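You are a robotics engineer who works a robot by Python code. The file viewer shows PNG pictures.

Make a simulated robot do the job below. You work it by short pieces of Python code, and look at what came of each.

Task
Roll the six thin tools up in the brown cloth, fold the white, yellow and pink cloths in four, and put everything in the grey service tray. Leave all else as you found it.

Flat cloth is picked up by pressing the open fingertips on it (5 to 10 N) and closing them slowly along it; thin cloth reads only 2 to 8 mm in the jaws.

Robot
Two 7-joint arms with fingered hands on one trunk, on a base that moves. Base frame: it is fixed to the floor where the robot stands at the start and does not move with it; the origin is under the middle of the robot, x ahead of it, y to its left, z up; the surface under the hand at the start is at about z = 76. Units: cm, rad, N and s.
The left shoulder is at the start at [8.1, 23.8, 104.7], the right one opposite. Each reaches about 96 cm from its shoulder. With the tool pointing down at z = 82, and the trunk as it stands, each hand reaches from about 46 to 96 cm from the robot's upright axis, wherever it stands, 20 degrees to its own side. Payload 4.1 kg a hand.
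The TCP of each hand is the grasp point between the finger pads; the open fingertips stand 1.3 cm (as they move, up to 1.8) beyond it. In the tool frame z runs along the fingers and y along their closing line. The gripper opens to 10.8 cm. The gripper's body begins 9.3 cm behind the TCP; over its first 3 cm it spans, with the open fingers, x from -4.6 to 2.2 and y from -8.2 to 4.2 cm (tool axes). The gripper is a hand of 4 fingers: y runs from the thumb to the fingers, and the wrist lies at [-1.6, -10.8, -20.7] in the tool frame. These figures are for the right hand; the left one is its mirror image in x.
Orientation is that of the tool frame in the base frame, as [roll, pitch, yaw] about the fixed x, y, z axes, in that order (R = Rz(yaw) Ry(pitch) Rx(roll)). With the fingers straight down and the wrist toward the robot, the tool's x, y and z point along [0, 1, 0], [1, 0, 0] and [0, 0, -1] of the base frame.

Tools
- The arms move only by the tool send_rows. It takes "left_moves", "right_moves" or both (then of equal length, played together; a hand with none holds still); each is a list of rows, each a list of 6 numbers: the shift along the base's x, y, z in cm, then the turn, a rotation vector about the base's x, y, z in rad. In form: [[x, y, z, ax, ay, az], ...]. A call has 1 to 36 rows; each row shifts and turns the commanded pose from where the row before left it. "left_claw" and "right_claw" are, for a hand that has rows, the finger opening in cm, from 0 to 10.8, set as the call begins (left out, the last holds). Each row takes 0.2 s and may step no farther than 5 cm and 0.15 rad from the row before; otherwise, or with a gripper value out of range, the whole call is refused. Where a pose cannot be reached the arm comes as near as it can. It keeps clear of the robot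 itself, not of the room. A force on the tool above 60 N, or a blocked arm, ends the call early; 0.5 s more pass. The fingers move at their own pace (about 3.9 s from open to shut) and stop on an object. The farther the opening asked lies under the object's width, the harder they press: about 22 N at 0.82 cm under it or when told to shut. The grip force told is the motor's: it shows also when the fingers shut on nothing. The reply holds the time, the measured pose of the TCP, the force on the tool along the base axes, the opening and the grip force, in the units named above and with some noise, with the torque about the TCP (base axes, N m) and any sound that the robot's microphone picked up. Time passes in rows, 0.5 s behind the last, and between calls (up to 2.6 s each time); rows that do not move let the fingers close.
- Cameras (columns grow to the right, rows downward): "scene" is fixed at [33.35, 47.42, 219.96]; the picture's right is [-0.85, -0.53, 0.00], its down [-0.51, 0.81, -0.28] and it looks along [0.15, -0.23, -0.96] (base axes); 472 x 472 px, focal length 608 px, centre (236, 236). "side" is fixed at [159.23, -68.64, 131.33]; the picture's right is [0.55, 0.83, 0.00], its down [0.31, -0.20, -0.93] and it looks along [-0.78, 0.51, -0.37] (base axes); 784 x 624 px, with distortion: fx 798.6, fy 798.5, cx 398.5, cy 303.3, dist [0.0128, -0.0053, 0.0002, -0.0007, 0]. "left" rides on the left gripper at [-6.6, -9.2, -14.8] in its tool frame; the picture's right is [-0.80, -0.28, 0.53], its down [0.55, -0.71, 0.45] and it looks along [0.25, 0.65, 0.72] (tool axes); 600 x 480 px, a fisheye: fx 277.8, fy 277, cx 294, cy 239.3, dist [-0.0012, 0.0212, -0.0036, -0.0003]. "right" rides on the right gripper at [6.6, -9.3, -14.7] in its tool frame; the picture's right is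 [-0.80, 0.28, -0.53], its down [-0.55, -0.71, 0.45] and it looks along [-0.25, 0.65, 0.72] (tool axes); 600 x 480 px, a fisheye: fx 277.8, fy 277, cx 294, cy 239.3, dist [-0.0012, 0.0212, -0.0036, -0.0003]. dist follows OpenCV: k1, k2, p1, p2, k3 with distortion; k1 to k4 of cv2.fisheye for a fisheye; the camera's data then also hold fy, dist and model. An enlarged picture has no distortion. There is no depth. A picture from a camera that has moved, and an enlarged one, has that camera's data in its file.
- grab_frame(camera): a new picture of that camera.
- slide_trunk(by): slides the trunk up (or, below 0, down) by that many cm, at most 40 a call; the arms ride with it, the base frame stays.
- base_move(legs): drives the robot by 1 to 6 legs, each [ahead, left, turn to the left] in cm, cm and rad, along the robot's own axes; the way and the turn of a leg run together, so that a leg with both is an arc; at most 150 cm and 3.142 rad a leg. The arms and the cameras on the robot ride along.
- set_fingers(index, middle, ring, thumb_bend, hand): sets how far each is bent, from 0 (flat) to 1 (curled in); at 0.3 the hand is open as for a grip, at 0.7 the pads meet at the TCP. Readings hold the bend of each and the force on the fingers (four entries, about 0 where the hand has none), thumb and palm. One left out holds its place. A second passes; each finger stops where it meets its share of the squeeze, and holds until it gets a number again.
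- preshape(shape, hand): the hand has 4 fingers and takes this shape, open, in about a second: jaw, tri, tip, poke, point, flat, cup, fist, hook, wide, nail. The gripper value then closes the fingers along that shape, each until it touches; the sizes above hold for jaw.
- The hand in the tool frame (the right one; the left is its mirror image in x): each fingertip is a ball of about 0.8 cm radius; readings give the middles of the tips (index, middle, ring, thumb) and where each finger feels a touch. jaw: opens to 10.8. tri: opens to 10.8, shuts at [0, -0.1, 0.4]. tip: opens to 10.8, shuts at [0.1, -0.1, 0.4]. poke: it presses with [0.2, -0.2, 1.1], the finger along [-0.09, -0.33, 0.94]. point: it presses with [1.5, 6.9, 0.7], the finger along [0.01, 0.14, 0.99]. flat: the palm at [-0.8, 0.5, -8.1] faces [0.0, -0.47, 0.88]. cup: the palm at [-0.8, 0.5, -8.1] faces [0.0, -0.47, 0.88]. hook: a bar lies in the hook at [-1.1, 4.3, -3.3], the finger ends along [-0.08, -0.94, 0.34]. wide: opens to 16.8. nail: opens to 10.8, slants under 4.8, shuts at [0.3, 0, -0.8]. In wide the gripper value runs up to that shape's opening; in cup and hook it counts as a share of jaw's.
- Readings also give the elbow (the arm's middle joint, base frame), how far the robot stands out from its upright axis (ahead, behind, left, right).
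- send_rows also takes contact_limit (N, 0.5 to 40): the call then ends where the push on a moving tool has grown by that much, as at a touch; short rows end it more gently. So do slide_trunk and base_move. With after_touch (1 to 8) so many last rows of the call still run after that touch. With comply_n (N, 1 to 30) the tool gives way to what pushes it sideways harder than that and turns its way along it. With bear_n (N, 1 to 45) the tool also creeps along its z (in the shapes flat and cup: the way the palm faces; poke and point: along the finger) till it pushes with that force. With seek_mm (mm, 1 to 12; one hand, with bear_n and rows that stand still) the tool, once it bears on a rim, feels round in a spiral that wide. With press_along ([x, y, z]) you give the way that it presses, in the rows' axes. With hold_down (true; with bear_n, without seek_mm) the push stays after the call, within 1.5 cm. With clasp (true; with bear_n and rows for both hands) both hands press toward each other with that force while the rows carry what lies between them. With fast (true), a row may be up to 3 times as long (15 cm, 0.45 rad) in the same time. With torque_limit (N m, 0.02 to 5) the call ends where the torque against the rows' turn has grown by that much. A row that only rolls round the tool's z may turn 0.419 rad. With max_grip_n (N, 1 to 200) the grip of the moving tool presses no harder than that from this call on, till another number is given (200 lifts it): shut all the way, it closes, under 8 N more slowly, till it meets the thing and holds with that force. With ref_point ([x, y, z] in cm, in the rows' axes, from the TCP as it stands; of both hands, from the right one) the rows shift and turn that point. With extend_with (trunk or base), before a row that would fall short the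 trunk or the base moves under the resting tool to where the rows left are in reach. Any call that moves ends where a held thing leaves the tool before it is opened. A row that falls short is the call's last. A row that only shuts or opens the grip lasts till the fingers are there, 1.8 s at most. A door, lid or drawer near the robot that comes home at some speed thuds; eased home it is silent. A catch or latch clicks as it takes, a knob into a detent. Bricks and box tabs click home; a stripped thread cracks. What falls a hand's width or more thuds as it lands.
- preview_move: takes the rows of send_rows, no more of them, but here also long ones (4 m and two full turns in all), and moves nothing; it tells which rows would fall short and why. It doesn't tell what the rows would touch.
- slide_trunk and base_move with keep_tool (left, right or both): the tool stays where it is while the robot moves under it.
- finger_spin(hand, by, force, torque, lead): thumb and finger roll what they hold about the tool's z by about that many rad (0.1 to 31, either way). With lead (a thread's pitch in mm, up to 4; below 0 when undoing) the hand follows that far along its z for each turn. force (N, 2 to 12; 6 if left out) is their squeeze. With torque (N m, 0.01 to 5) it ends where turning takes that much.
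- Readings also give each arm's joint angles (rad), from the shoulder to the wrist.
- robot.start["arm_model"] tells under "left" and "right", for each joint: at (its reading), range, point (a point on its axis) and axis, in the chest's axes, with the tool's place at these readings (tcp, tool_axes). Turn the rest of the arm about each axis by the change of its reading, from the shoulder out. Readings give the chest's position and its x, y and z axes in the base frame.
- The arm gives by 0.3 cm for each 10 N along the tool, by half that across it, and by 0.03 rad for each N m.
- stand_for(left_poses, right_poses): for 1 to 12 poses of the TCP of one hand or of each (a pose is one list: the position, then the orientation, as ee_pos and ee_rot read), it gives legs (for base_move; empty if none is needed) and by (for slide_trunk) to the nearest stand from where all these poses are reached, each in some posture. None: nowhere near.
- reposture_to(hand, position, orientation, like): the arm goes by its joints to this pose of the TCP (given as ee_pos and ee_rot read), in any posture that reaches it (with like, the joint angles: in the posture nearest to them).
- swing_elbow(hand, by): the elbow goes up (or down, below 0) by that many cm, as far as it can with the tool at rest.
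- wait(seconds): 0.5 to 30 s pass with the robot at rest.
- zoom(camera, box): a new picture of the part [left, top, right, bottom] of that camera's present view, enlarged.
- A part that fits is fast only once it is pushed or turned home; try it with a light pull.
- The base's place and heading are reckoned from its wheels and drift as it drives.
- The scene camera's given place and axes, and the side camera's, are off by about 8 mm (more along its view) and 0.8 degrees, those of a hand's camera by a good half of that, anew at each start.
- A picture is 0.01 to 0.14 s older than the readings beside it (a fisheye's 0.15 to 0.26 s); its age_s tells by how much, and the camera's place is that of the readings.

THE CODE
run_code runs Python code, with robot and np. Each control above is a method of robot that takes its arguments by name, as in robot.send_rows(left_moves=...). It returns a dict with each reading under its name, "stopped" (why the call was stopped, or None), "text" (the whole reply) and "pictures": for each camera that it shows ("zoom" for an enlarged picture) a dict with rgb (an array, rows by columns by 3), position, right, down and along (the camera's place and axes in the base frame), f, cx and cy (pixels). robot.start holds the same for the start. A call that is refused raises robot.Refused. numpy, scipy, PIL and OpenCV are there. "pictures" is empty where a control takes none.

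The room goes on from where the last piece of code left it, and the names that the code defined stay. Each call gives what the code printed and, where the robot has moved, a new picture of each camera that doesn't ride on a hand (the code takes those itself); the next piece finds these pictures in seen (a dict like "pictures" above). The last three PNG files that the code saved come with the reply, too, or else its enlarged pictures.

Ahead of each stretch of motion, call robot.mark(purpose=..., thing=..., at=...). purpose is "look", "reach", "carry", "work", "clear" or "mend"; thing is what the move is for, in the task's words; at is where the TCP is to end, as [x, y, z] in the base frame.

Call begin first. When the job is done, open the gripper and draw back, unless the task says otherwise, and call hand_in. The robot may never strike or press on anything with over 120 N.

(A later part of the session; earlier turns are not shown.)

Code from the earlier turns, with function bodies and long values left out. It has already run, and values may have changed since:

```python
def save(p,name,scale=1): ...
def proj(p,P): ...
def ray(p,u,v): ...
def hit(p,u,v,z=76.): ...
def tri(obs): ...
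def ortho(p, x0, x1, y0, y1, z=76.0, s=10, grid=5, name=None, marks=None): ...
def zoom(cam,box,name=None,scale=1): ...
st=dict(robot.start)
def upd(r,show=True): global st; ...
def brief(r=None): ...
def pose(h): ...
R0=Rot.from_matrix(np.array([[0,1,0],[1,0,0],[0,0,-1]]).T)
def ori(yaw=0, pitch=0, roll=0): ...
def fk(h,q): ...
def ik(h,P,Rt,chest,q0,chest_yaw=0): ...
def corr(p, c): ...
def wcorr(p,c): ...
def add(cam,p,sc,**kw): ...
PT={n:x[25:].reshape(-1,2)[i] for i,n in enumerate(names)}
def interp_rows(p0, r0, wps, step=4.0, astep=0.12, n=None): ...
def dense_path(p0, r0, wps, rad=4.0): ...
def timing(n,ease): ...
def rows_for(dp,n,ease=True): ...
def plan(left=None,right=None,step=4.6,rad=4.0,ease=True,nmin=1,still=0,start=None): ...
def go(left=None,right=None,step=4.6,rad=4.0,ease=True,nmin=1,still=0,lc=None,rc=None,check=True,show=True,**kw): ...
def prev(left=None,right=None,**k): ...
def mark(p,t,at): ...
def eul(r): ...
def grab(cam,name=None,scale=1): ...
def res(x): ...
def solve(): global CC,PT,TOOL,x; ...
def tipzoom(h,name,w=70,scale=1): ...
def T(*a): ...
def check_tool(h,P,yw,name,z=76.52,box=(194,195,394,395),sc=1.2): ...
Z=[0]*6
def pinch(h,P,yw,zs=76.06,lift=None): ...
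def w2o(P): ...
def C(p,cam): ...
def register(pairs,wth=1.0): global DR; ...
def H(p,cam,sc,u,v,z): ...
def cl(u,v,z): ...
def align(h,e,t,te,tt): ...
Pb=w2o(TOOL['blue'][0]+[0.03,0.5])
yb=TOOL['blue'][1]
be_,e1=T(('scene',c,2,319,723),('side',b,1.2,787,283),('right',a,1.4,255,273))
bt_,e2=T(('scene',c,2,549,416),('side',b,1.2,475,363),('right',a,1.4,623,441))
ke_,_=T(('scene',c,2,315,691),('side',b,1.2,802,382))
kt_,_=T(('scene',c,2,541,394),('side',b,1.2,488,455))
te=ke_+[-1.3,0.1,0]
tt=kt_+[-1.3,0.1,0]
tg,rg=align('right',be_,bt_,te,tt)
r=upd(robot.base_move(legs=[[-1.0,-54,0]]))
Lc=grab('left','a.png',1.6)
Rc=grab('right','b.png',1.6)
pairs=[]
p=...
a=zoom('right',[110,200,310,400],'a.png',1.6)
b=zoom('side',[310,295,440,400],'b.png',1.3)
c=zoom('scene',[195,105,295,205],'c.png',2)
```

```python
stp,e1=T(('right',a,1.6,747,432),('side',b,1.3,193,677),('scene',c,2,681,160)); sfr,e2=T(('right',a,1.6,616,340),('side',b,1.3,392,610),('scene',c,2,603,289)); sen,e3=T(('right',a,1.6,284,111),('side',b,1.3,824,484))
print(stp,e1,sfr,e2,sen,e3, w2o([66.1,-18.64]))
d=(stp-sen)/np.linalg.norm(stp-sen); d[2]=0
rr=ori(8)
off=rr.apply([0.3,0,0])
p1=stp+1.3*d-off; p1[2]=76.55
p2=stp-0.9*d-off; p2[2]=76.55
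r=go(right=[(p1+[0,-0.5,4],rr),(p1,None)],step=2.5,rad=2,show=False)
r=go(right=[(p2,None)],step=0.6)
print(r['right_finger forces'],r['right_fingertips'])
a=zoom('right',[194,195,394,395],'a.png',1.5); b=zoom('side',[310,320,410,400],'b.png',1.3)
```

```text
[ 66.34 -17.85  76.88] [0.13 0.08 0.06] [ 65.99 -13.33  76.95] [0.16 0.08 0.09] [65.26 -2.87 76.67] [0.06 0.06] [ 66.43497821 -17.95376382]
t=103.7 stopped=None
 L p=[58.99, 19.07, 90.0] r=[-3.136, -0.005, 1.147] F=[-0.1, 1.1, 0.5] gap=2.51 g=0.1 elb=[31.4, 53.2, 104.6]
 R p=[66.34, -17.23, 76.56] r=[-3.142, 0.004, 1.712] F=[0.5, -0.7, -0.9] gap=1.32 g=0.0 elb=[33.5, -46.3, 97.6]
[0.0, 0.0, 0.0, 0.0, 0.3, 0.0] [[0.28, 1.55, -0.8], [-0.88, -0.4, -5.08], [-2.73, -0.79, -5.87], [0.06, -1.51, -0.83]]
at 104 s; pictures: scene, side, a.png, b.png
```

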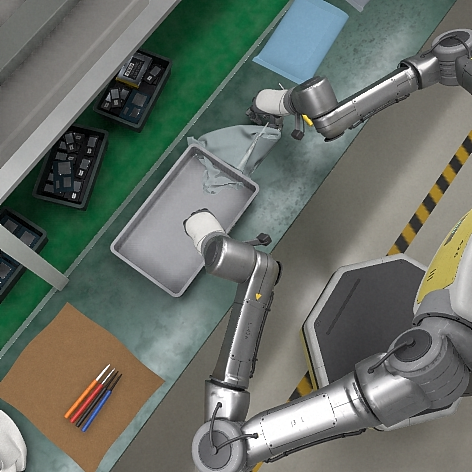

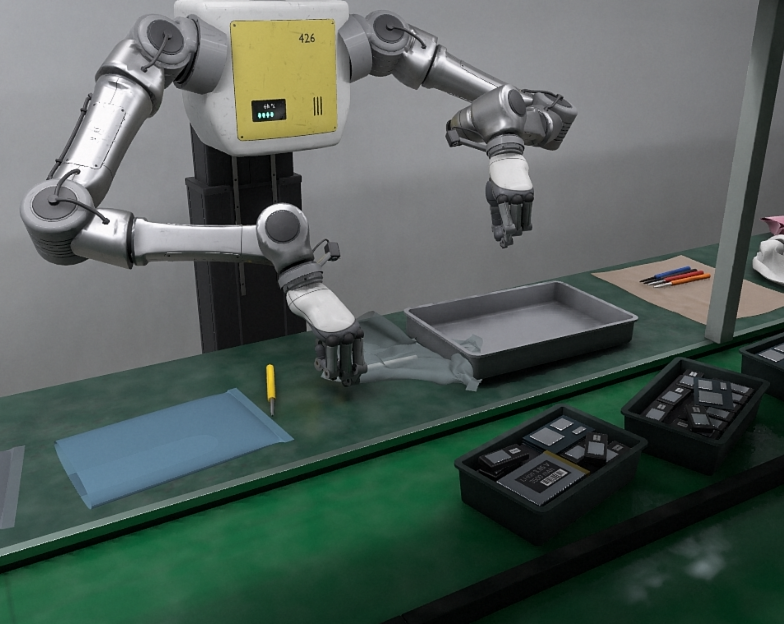

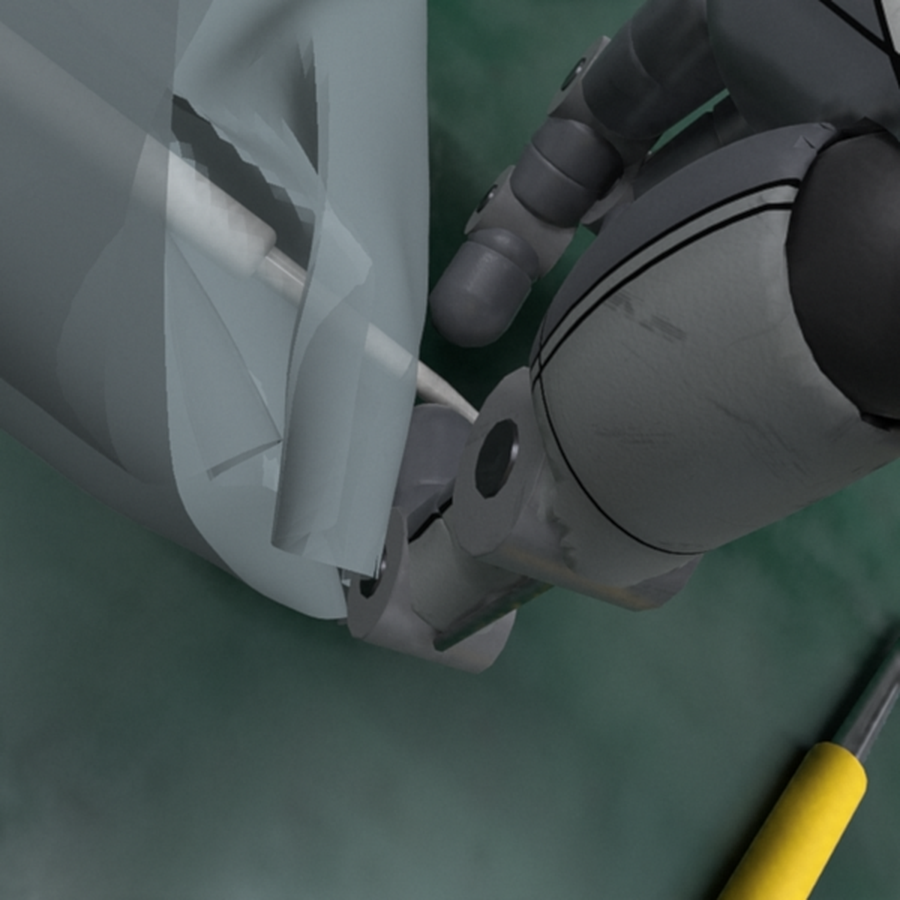

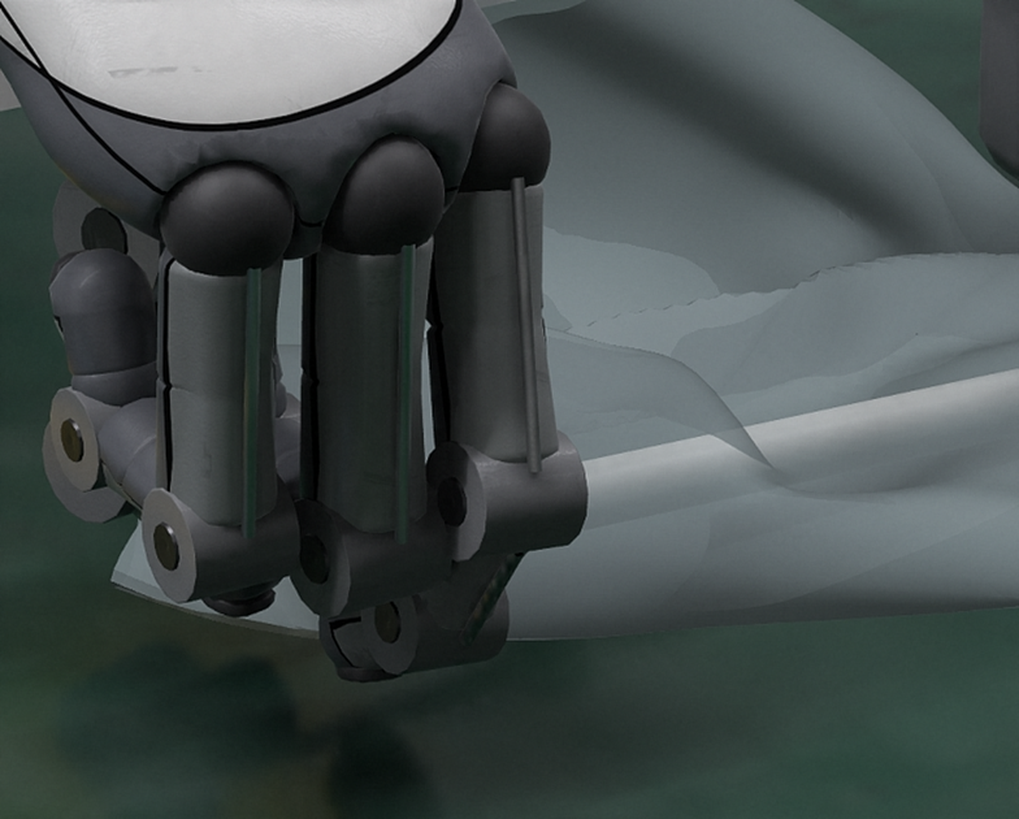

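```python
p,_=pose('right')
r=go(right=[(p+[-0.1,0.7,-0.2],None)],step=0.4,show=False)
r=upd(robot.send_rows(right_moves=[Z]*5,right_claw=0,max_grip_n=10))
print(r['right_finger forces'],r['right_fingertips'])
a=zoom('right',[194,195,394,395],'a.png',1.5); b=zoom('scene',[195,95,305,205],'b.png',2)
```

```text
t=110.0 stopped=stopped in row 5 (right hand): the held thing left the tool; the commanded pose is now the measured one
 L p=[58.99, 19.08, 90.0] r=[-3.136, -0.005, 1.147] F=[-0.2, 1.1, 0.3] gap=2.51 g=0.0 elb=[31.4, 53.2, 104.6]
 R p=[66.21, -16.58, 76.39] r=[-3.14, 0.004, 1.712] F=[0.3, -0.8, -0.8] gap=0.0 g=10.3 elb=[33.7, -45.8, 97.3]
[0.0, 0.1, 0.0, 0.1, 0.0, 0.0] [[0.4, -0.11, -0.88], [-0.94, -0.46, -6.0], [-2.72, -0.6, -6.96], [0.18, -1.24, -0.88]]
at 110 s; pictures: scene, side, a.png, b.png
```

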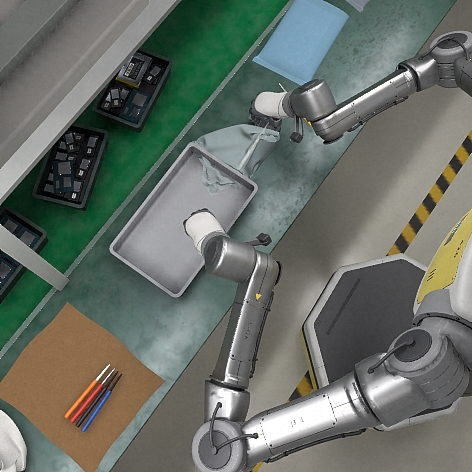

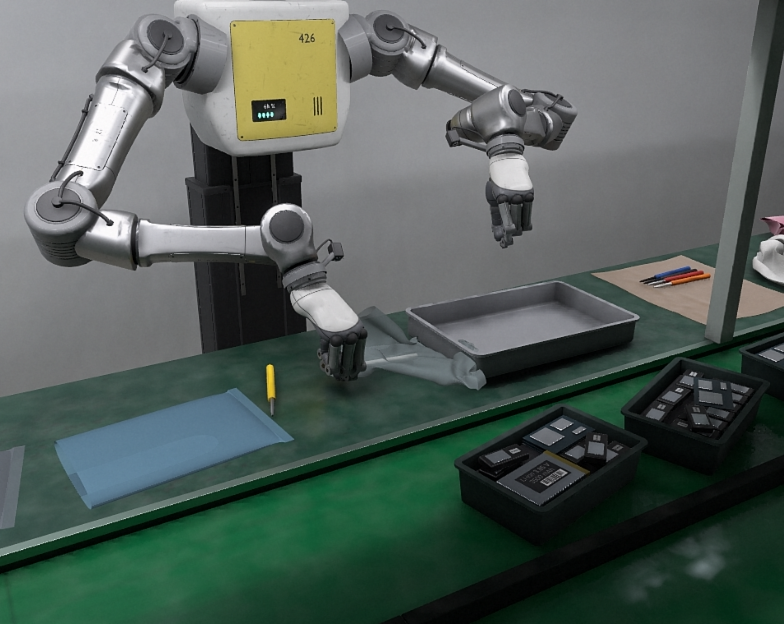

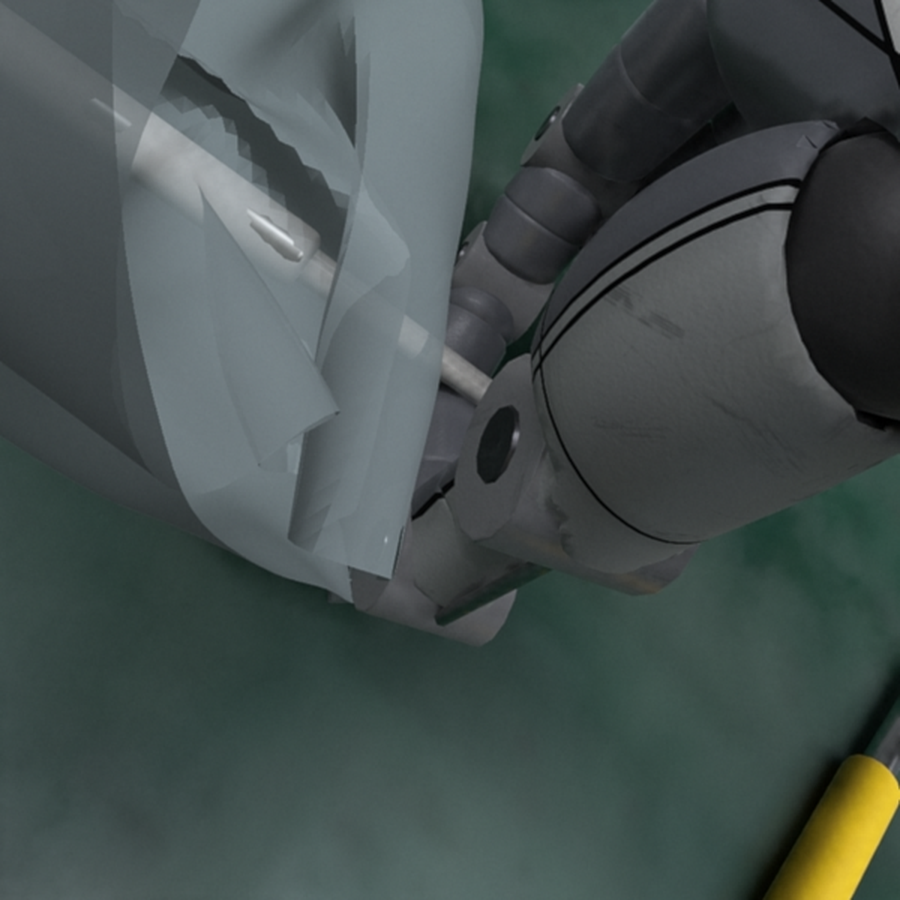

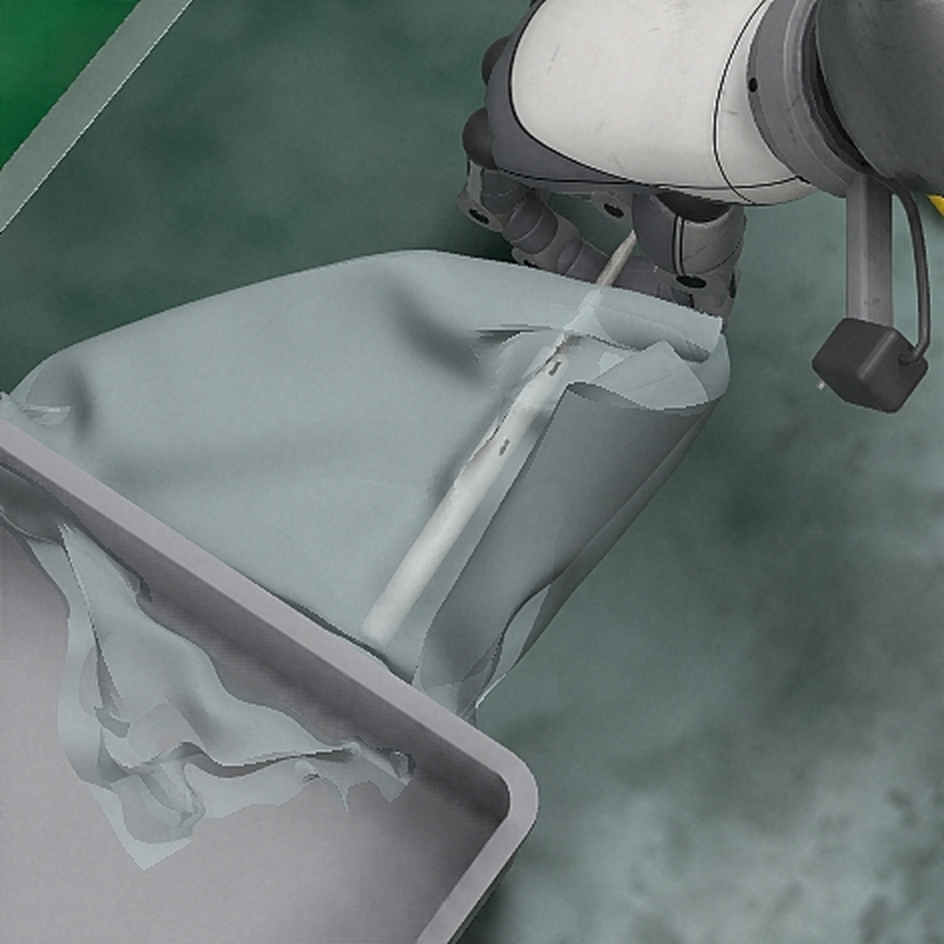

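```python
def line3(o1,o2):
    ns=[];ds=[]
    for cam,p,sc,A,B in(o1,o2):
        q=C(p,cam); n=np.cross(ray(q,A[0]/sc,A[1]/sc),ray(q,B[0]/sc,B[1]/sc)); n/=np.linalg.norm(n); ns.append(n); ds.append(n@q['position'])
    D=np.cross(*ns); print('plane angle',np.degrees(np.arcsin(np.linalg.norm(D))).round(0)); D/=np.linalg.norm(D)
    X=np.linalg.solve(np.array(ns+[D]),np.r_[ds,D@np.array([66,-15,77])]); return X,D
X,D=line3(('right',a,1.5,(310,264),(490,392)),('scene',b,2,(563,350),(634,235)))
print(X,D,X+D*(-16.3-X[1])/D[1])
r=upd(robot.send_rows(right_moves=[[0,0,0.15,0,0,0]]*3,right_claw=1.3))
print(r['right_finger forces'],r['right_fingertips'])
a=zoom('right',[234,235,354,355],'a.png',1.5); b=zoom('scene',[225,100,295,170],'b.png',2); c=zoom('side',[310,320,410,400],'c.png',1.3)
```

```text
plane angle 24.0
[ 65.4237685  -14.94195614  78.23358479] [-0.04555956  0.99663249 -0.0681763 ] [ 65.48584943 -16.3         78.32648403]
t=114.2 stopped=None
 L p=[59.0, 19.09, 89.99] r=[-3.136, -0.005, 1.147] F=[0.0, 1.2, 0.5] gap=2.51 g=0.1 elb=[31.4, 53.2, 104.6]
 R p=[66.23, -16.6, 76.87] r=[-3.14, 0.004, 1.712] F=[0.7, 0.5, -1.3] gap=1.25 g=0.1 elb=[33.8, -45.9, 97.5]
[0.0, 0.0, 0.0, 0.1, 0.1, 0.1] [[0.15, 1.46, -0.69], [-1.03, -0.42, -5.31], [-2.74, -0.82, -5.88], [0.09, -1.51, -0.78]]
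at 115 s; pictures: scene, side, a.png, b.png, c.png
```

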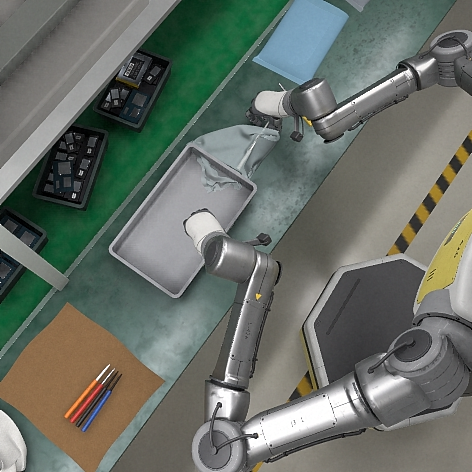

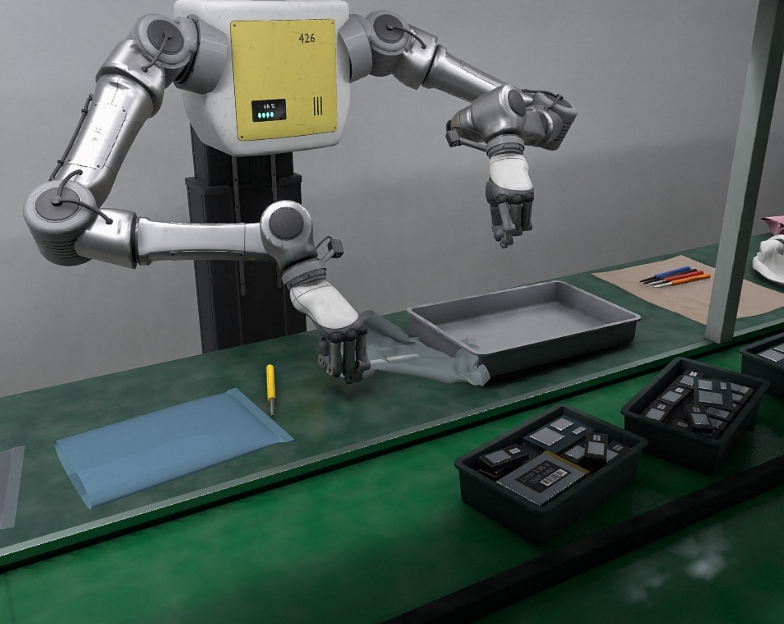

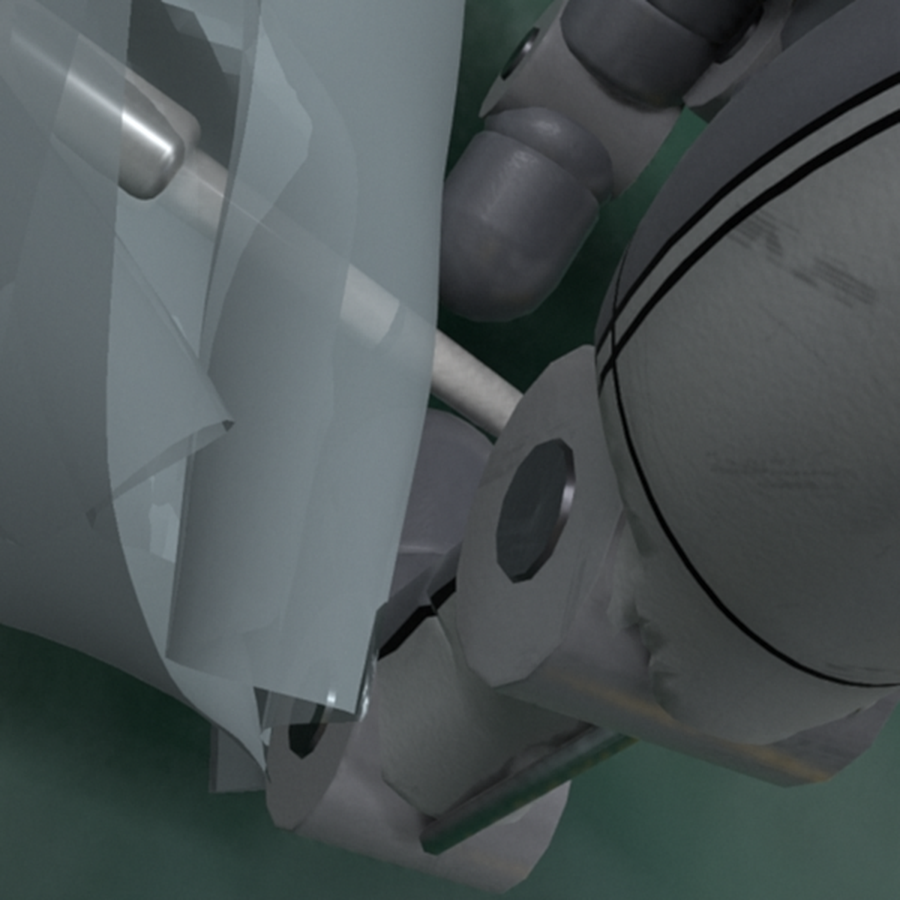

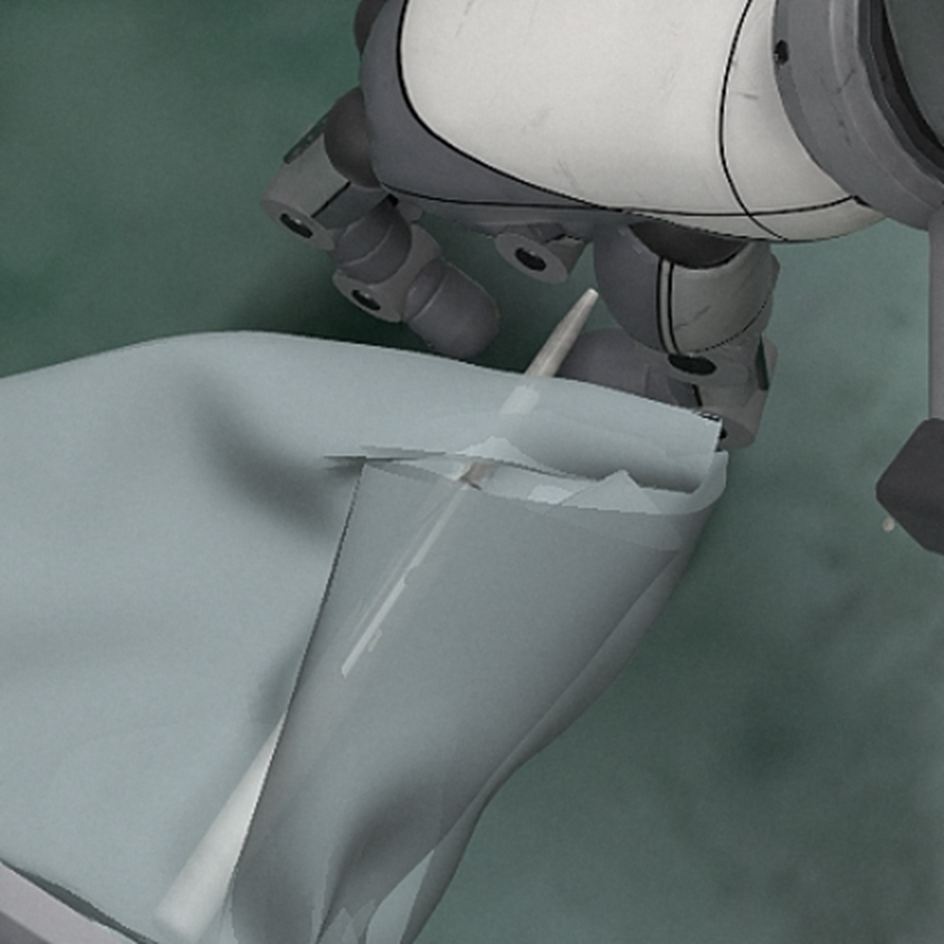

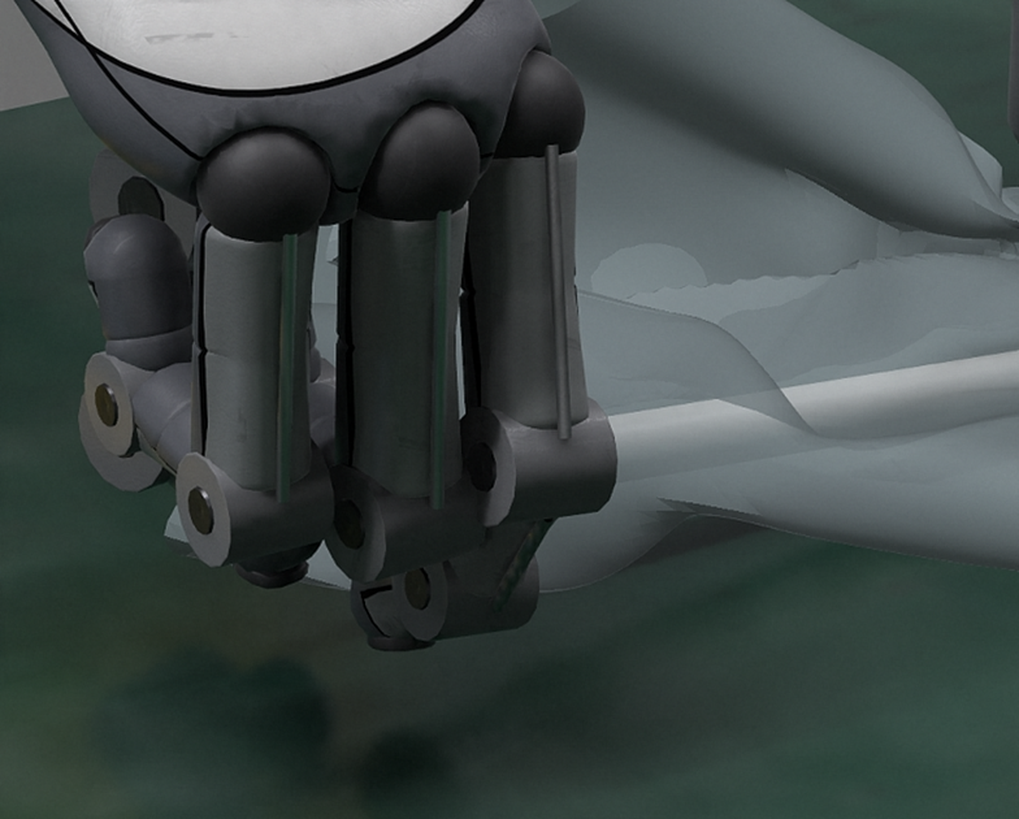

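```python
o1=('right',a,1.5,(175,165),(510,415)); o2=('scene',b,2,(175,920),(594,292)); o3=('side',c,1.3,(620,450),(1010,382))
for u,v in((o1,o2),(o1,o3),(o2,o3)):
    X,D=line3(u,v); print(D.round(3),(X+D*(-16.4-X[1])/D[1]).round(2))
p,r_=pose('right'); tips=p+r_.apply(np.array(st['right_fingertips'])); print(tips[[0,3]])
print(proj(C(a,'right'),tips[[0,3]])*1.5, proj(C(b,'scene'),tips[[0,3]])*2, proj(C(c,'side'),tips[[0,3]])*1.3)
```

```text
plane angle 23.0
[-0.009  0.997 -0.08 ] [ 65.58 -16.4   78.41]
plane angle 82.0
[-0.    -0.996  0.093] [ 65.67 -16.4   78.27]
plane angle 75.0
[ 0.005 -0.995  0.095] [ 65.61 -16.4   78.24]
[[ 67.65505805 -16.24314341  77.55706835]
 [ 64.72315387 -16.72013261  77.65203766]]
[[495.62973741 247.43333146]
 [415.78616537 508.23047168]] [[464.87480167 310.96610065]
 [607.87039785 366.3224947 ]] [[395.54578296 597.29956446]
 [268.34550615 521.18541294]]
at 115 s; pictures: none, as the robot has not moved
```

```python
r=upd(robot.send_rows(right_moves=[[-0.17,0,0.32,0,0,0]]*3))
a=zoom('right',[234,235,354,355],'a.png',1.5); b=zoom('scene',[225,100,295,170],'b.png',2); c=zoom('side',[320,320,430,400],'c.png',1.3)
p,r_=pose('right'); tips=p+r_.apply(np.array(st['right_fingertips'])); print(tips[[0,3]])
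```

```text
t=118.8 stopped=None
 L p=[58.99, 19.09, 89.99] r=[-3.136, -0.005, 1.147] F=[-0.1, 1.0, 0.4] gap=2.51 g=0.1 elb=[31.4, 53.2, 104.6]
 R p=[65.73, -16.54, 77.8] r=[-3.14, 0.004, 1.712] F=[1.2, 0.1, -1.4] gap=1.22 g=0.1 elb=[33.7, -46.2, 97.8]
[[ 67.15505805 -16.18314341  78.48706835]
 [ 64.22315387 -16.66013261  78.58203766]]
at 120 s; pictures: scene, side, a.png, b.png, c.png
```

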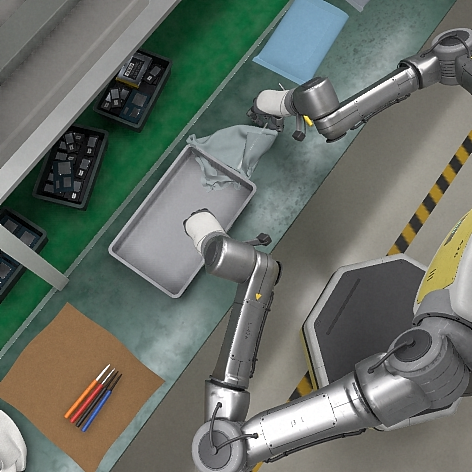

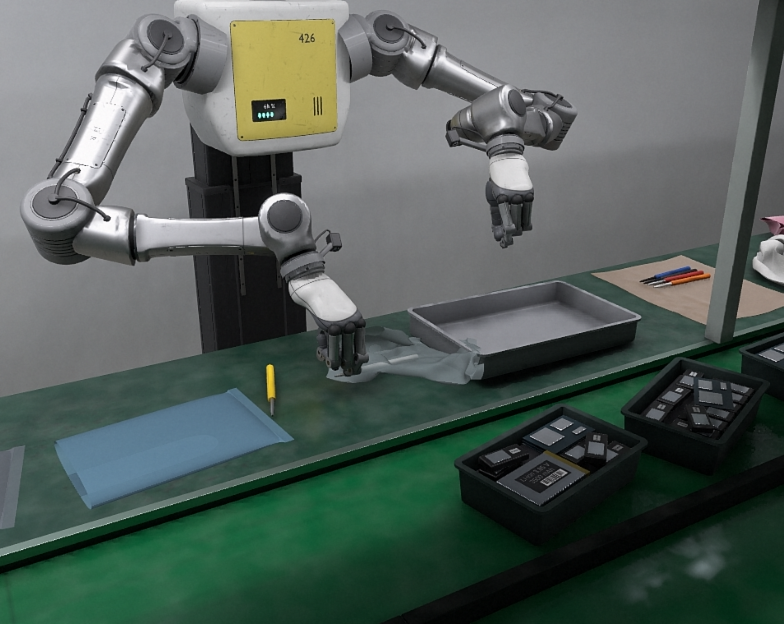

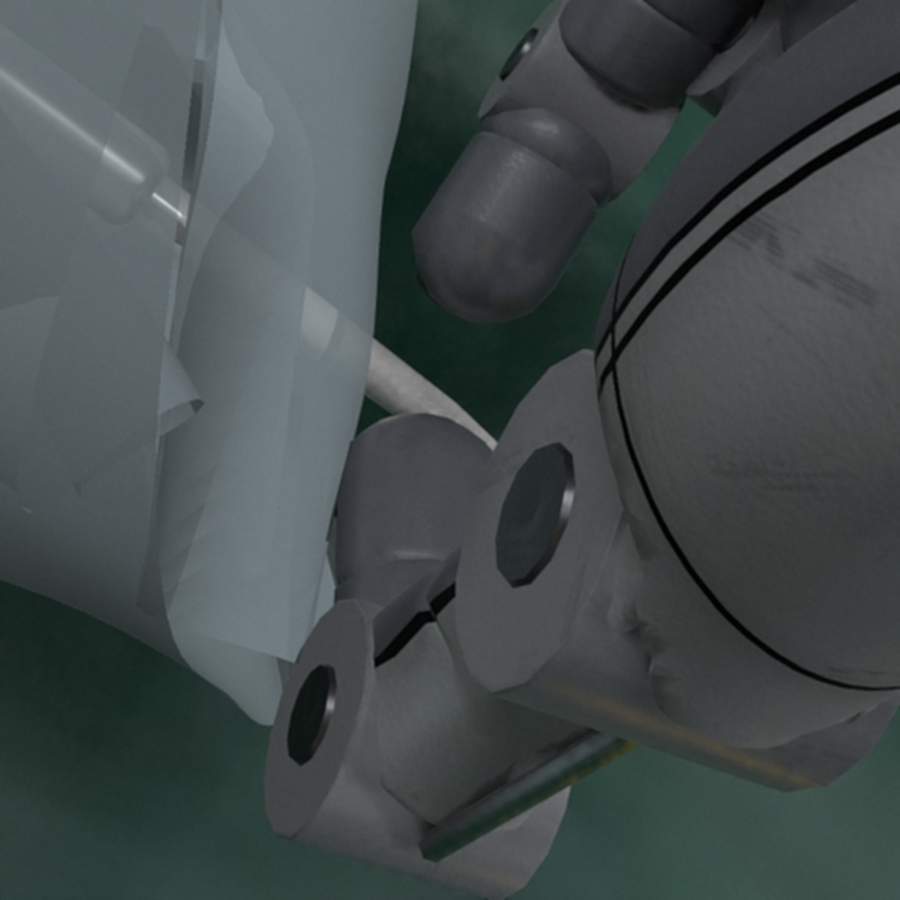

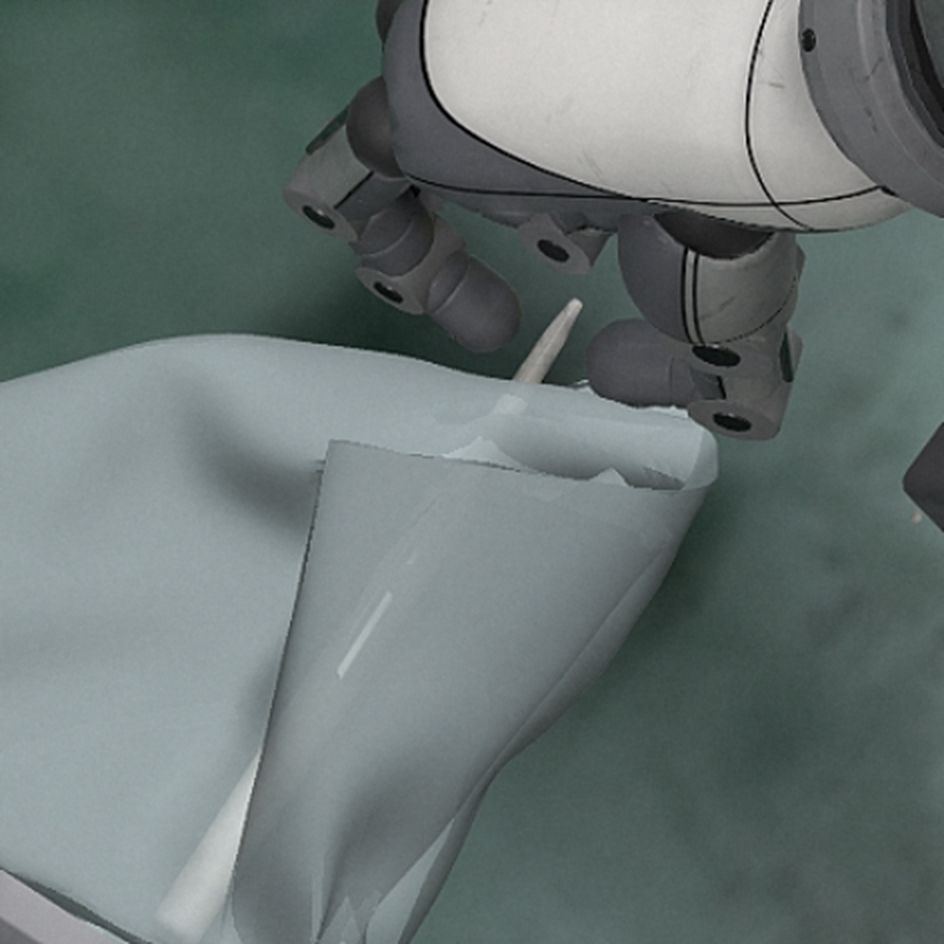

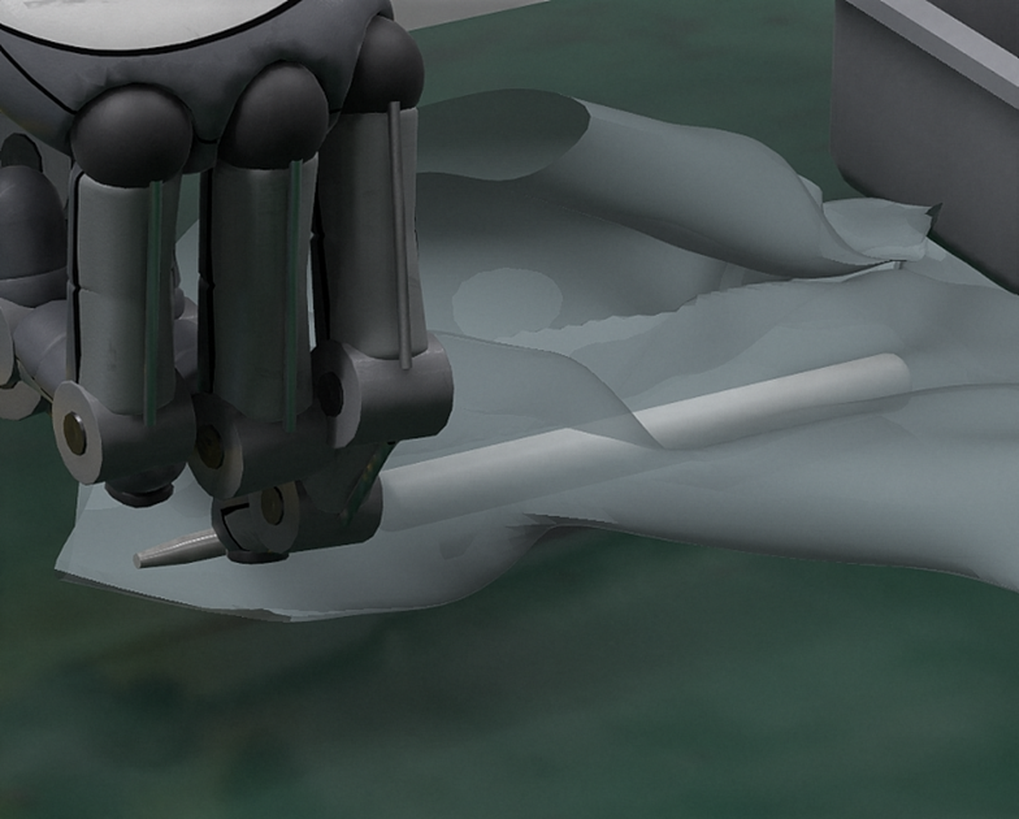

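```python
X,e=T(('scene',b,2,575,303),('side',c,1.3,139,559)); print(X,e)
o1=('right',a,1.5,(150,190),(470,432)); o2=('scene',b,2,(175,920),(575,303)); o3=('side',c,1.3,(139,559),(905,378))
S=[]
for u,v in((o1,o3),(o2,o3)):
    X,D=line3(u,v); S.append(X+D*(-16.3-X[1])/D[1]); print(D.round(3),S[-1].round(2))
S=np.mean(S,0); p,r_=pose('right'); mid=(tips[0]+tips[3])/2
dv=S-mid+[0,0,0.2]; dv[1]=0.15; print(dv)
r=upd(robot.send_rows(right_moves=[list(np.r_[dv/2,0,0,0])]*2),False)
r=upd(robot.send_rows(right_moves=[Z]*6,right_claw=0,max_grip_n=7))
print(r['right_finger forces'],r['right_fingertips'])
a=zoom('right',[234,235,354,355],'a.png',1.5); c=zoom('side',[320,320,430,400],'c.png',1.3)
```

```text
[ 65.97 -17.58  77.55] [0.03 0.03]
plane angle 85.0
[ 0.02  -0.999  0.048] [ 65.93 -16.3   77.5 ]
plane angle 73.0
[ 0.028 -0.998  0.052] [ 65.94 -16.3   77.51]
[ 0.24714826  0.15       -0.82959377]
t=125.2 stopped=None
 L p=[58.99, 19.08, 90.0] r=[-3.136, -0.005, 1.147] F=[-0.2, 1.0, 0.3] gap=2.51 g=0.0 elb=[31.4, 53.2, 104.6]
 R p=[65.95, -16.42, 77.03] r=[-3.14, 0.004, 1.71] F=[0.5, -1.2, 0.7] gap=0.0 g=6.9 elb=[33.7, -45.9, 97.4]
[7.2, 0.0, 0.0, 0.0, 8.4, 0.0] [[0.36, 0.58, -0.71], [-0.93, -0.33, -6.21], [-2.68, -0.58, -6.98], [0.2, -0.77, -0.8]]
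at 126 s; pictures: scene, side, a.png, c.png
```

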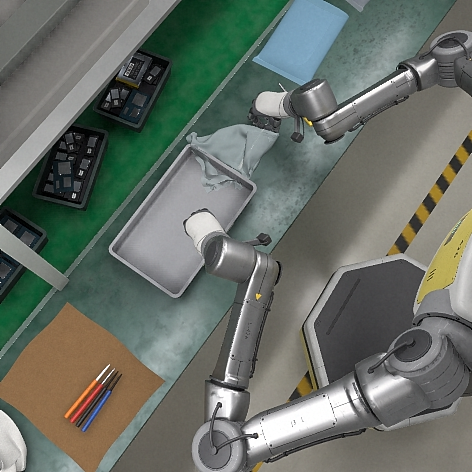

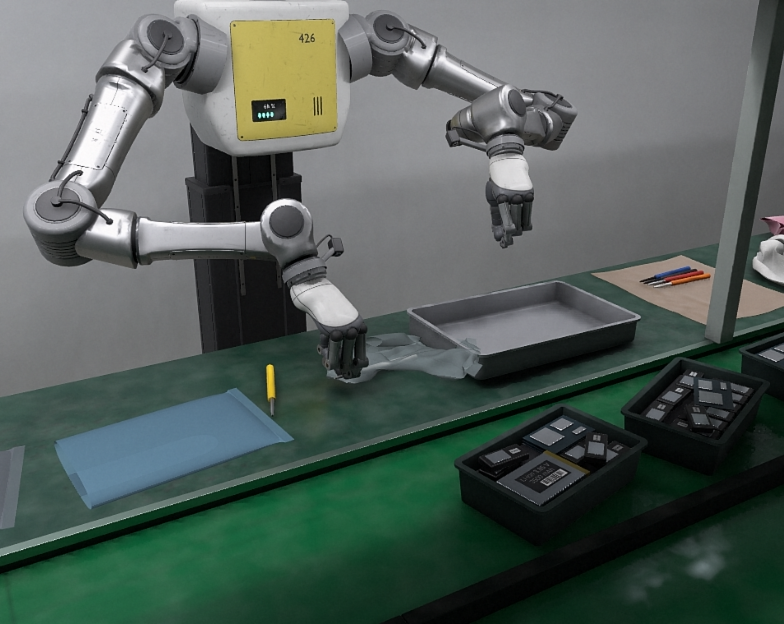

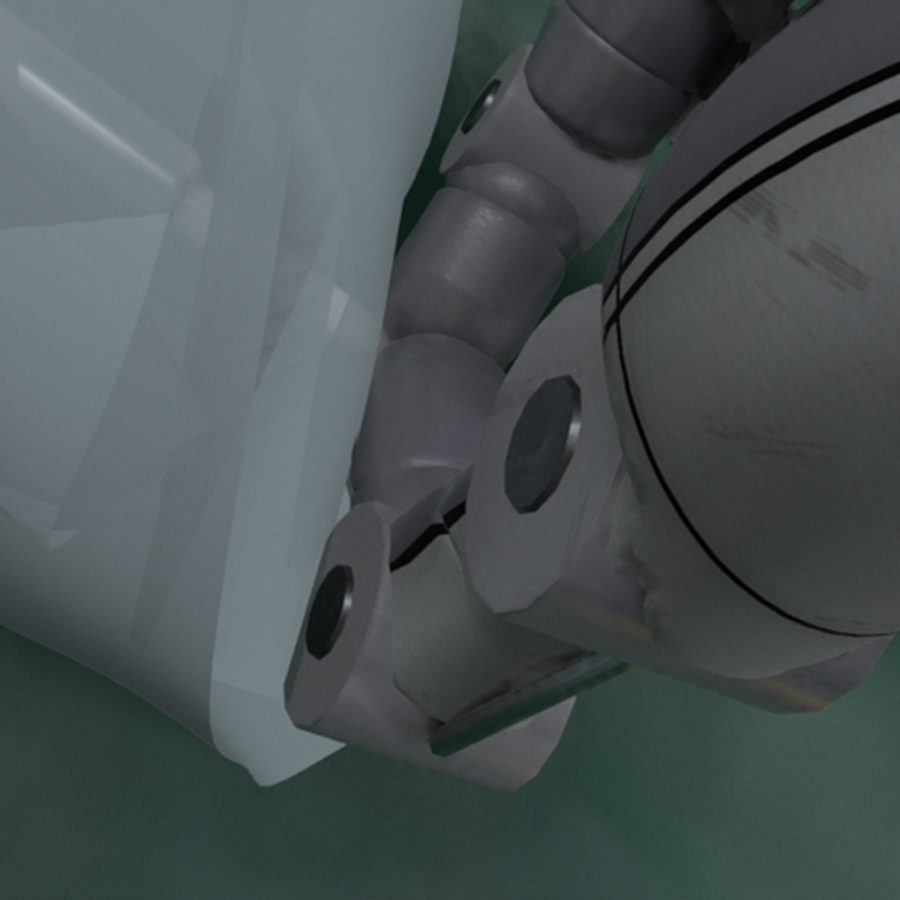

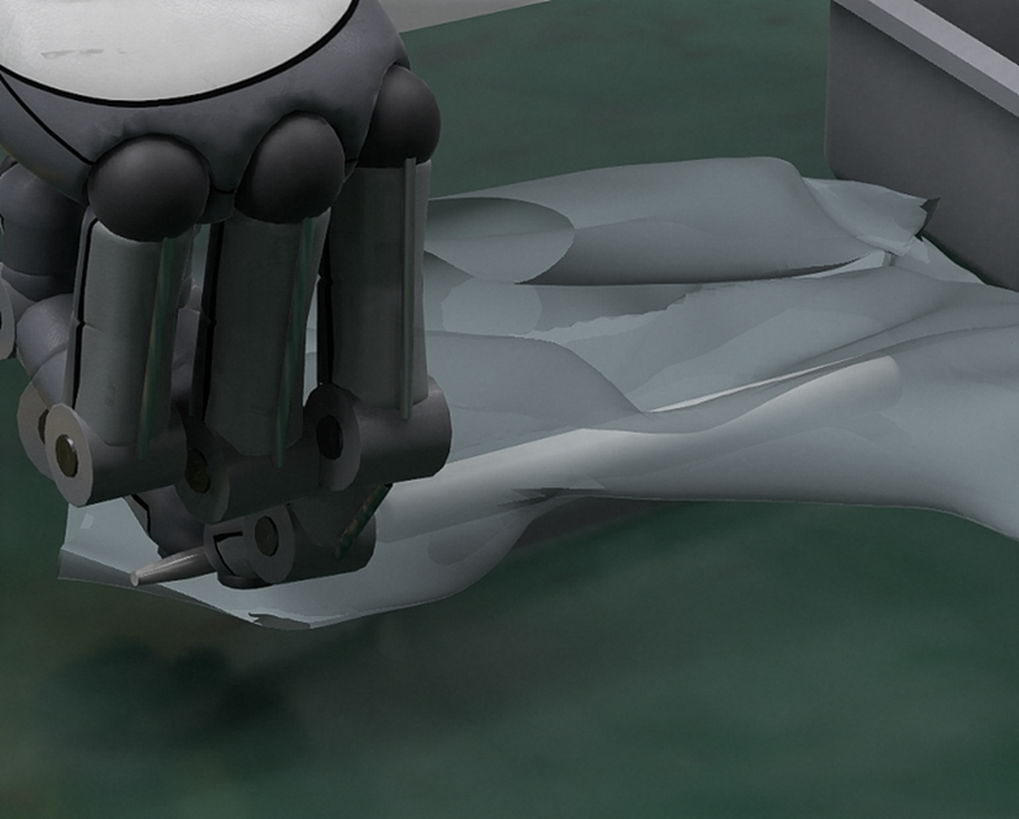

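```python
mark('work','silver thin tool',[66.5,-21.5,77])
r=upd(robot.send_rows(right_moves=[[0.05,-0.6,0,0,0,0]]*8))
print(r['right_finger forces'],r['right_fingertips'])
a=zoom('right',[104,145,404,445],'a.png',1.5); b=zoom('scene',[175,85,305,215],'b.png',2); c=zoom('side',[290,300,500,420],'c.png',1.3)
```

```text
t=127.6 stopped=None
 L p=[58.99, 19.08, 90.0] r=[-3.136, -0.005, 1.147] F=[0.0, 1.0, 0.4] gap=2.51 g=0.0 elb=[31.4, 53.2, 104.6]
 R p=[66.35, -21.17, 77.02] r=[-3.14, 0.002, 1.712] F=[0.0, 2.5, 0.4] gap=0.0 g=7.0 elb=[31.9, -48.8, 98.9]
[7.4, 0.0, 0.0, 0.0, 7.8, 0.0] [[0.36, 0.58, -0.71], [-0.94, -0.11, -6.45], [-2.71, -0.49, -7.07], [0.2, -0.77, -0.8]]
at 128 s; pictures: scene, side, a.png, b.png, c.png
```

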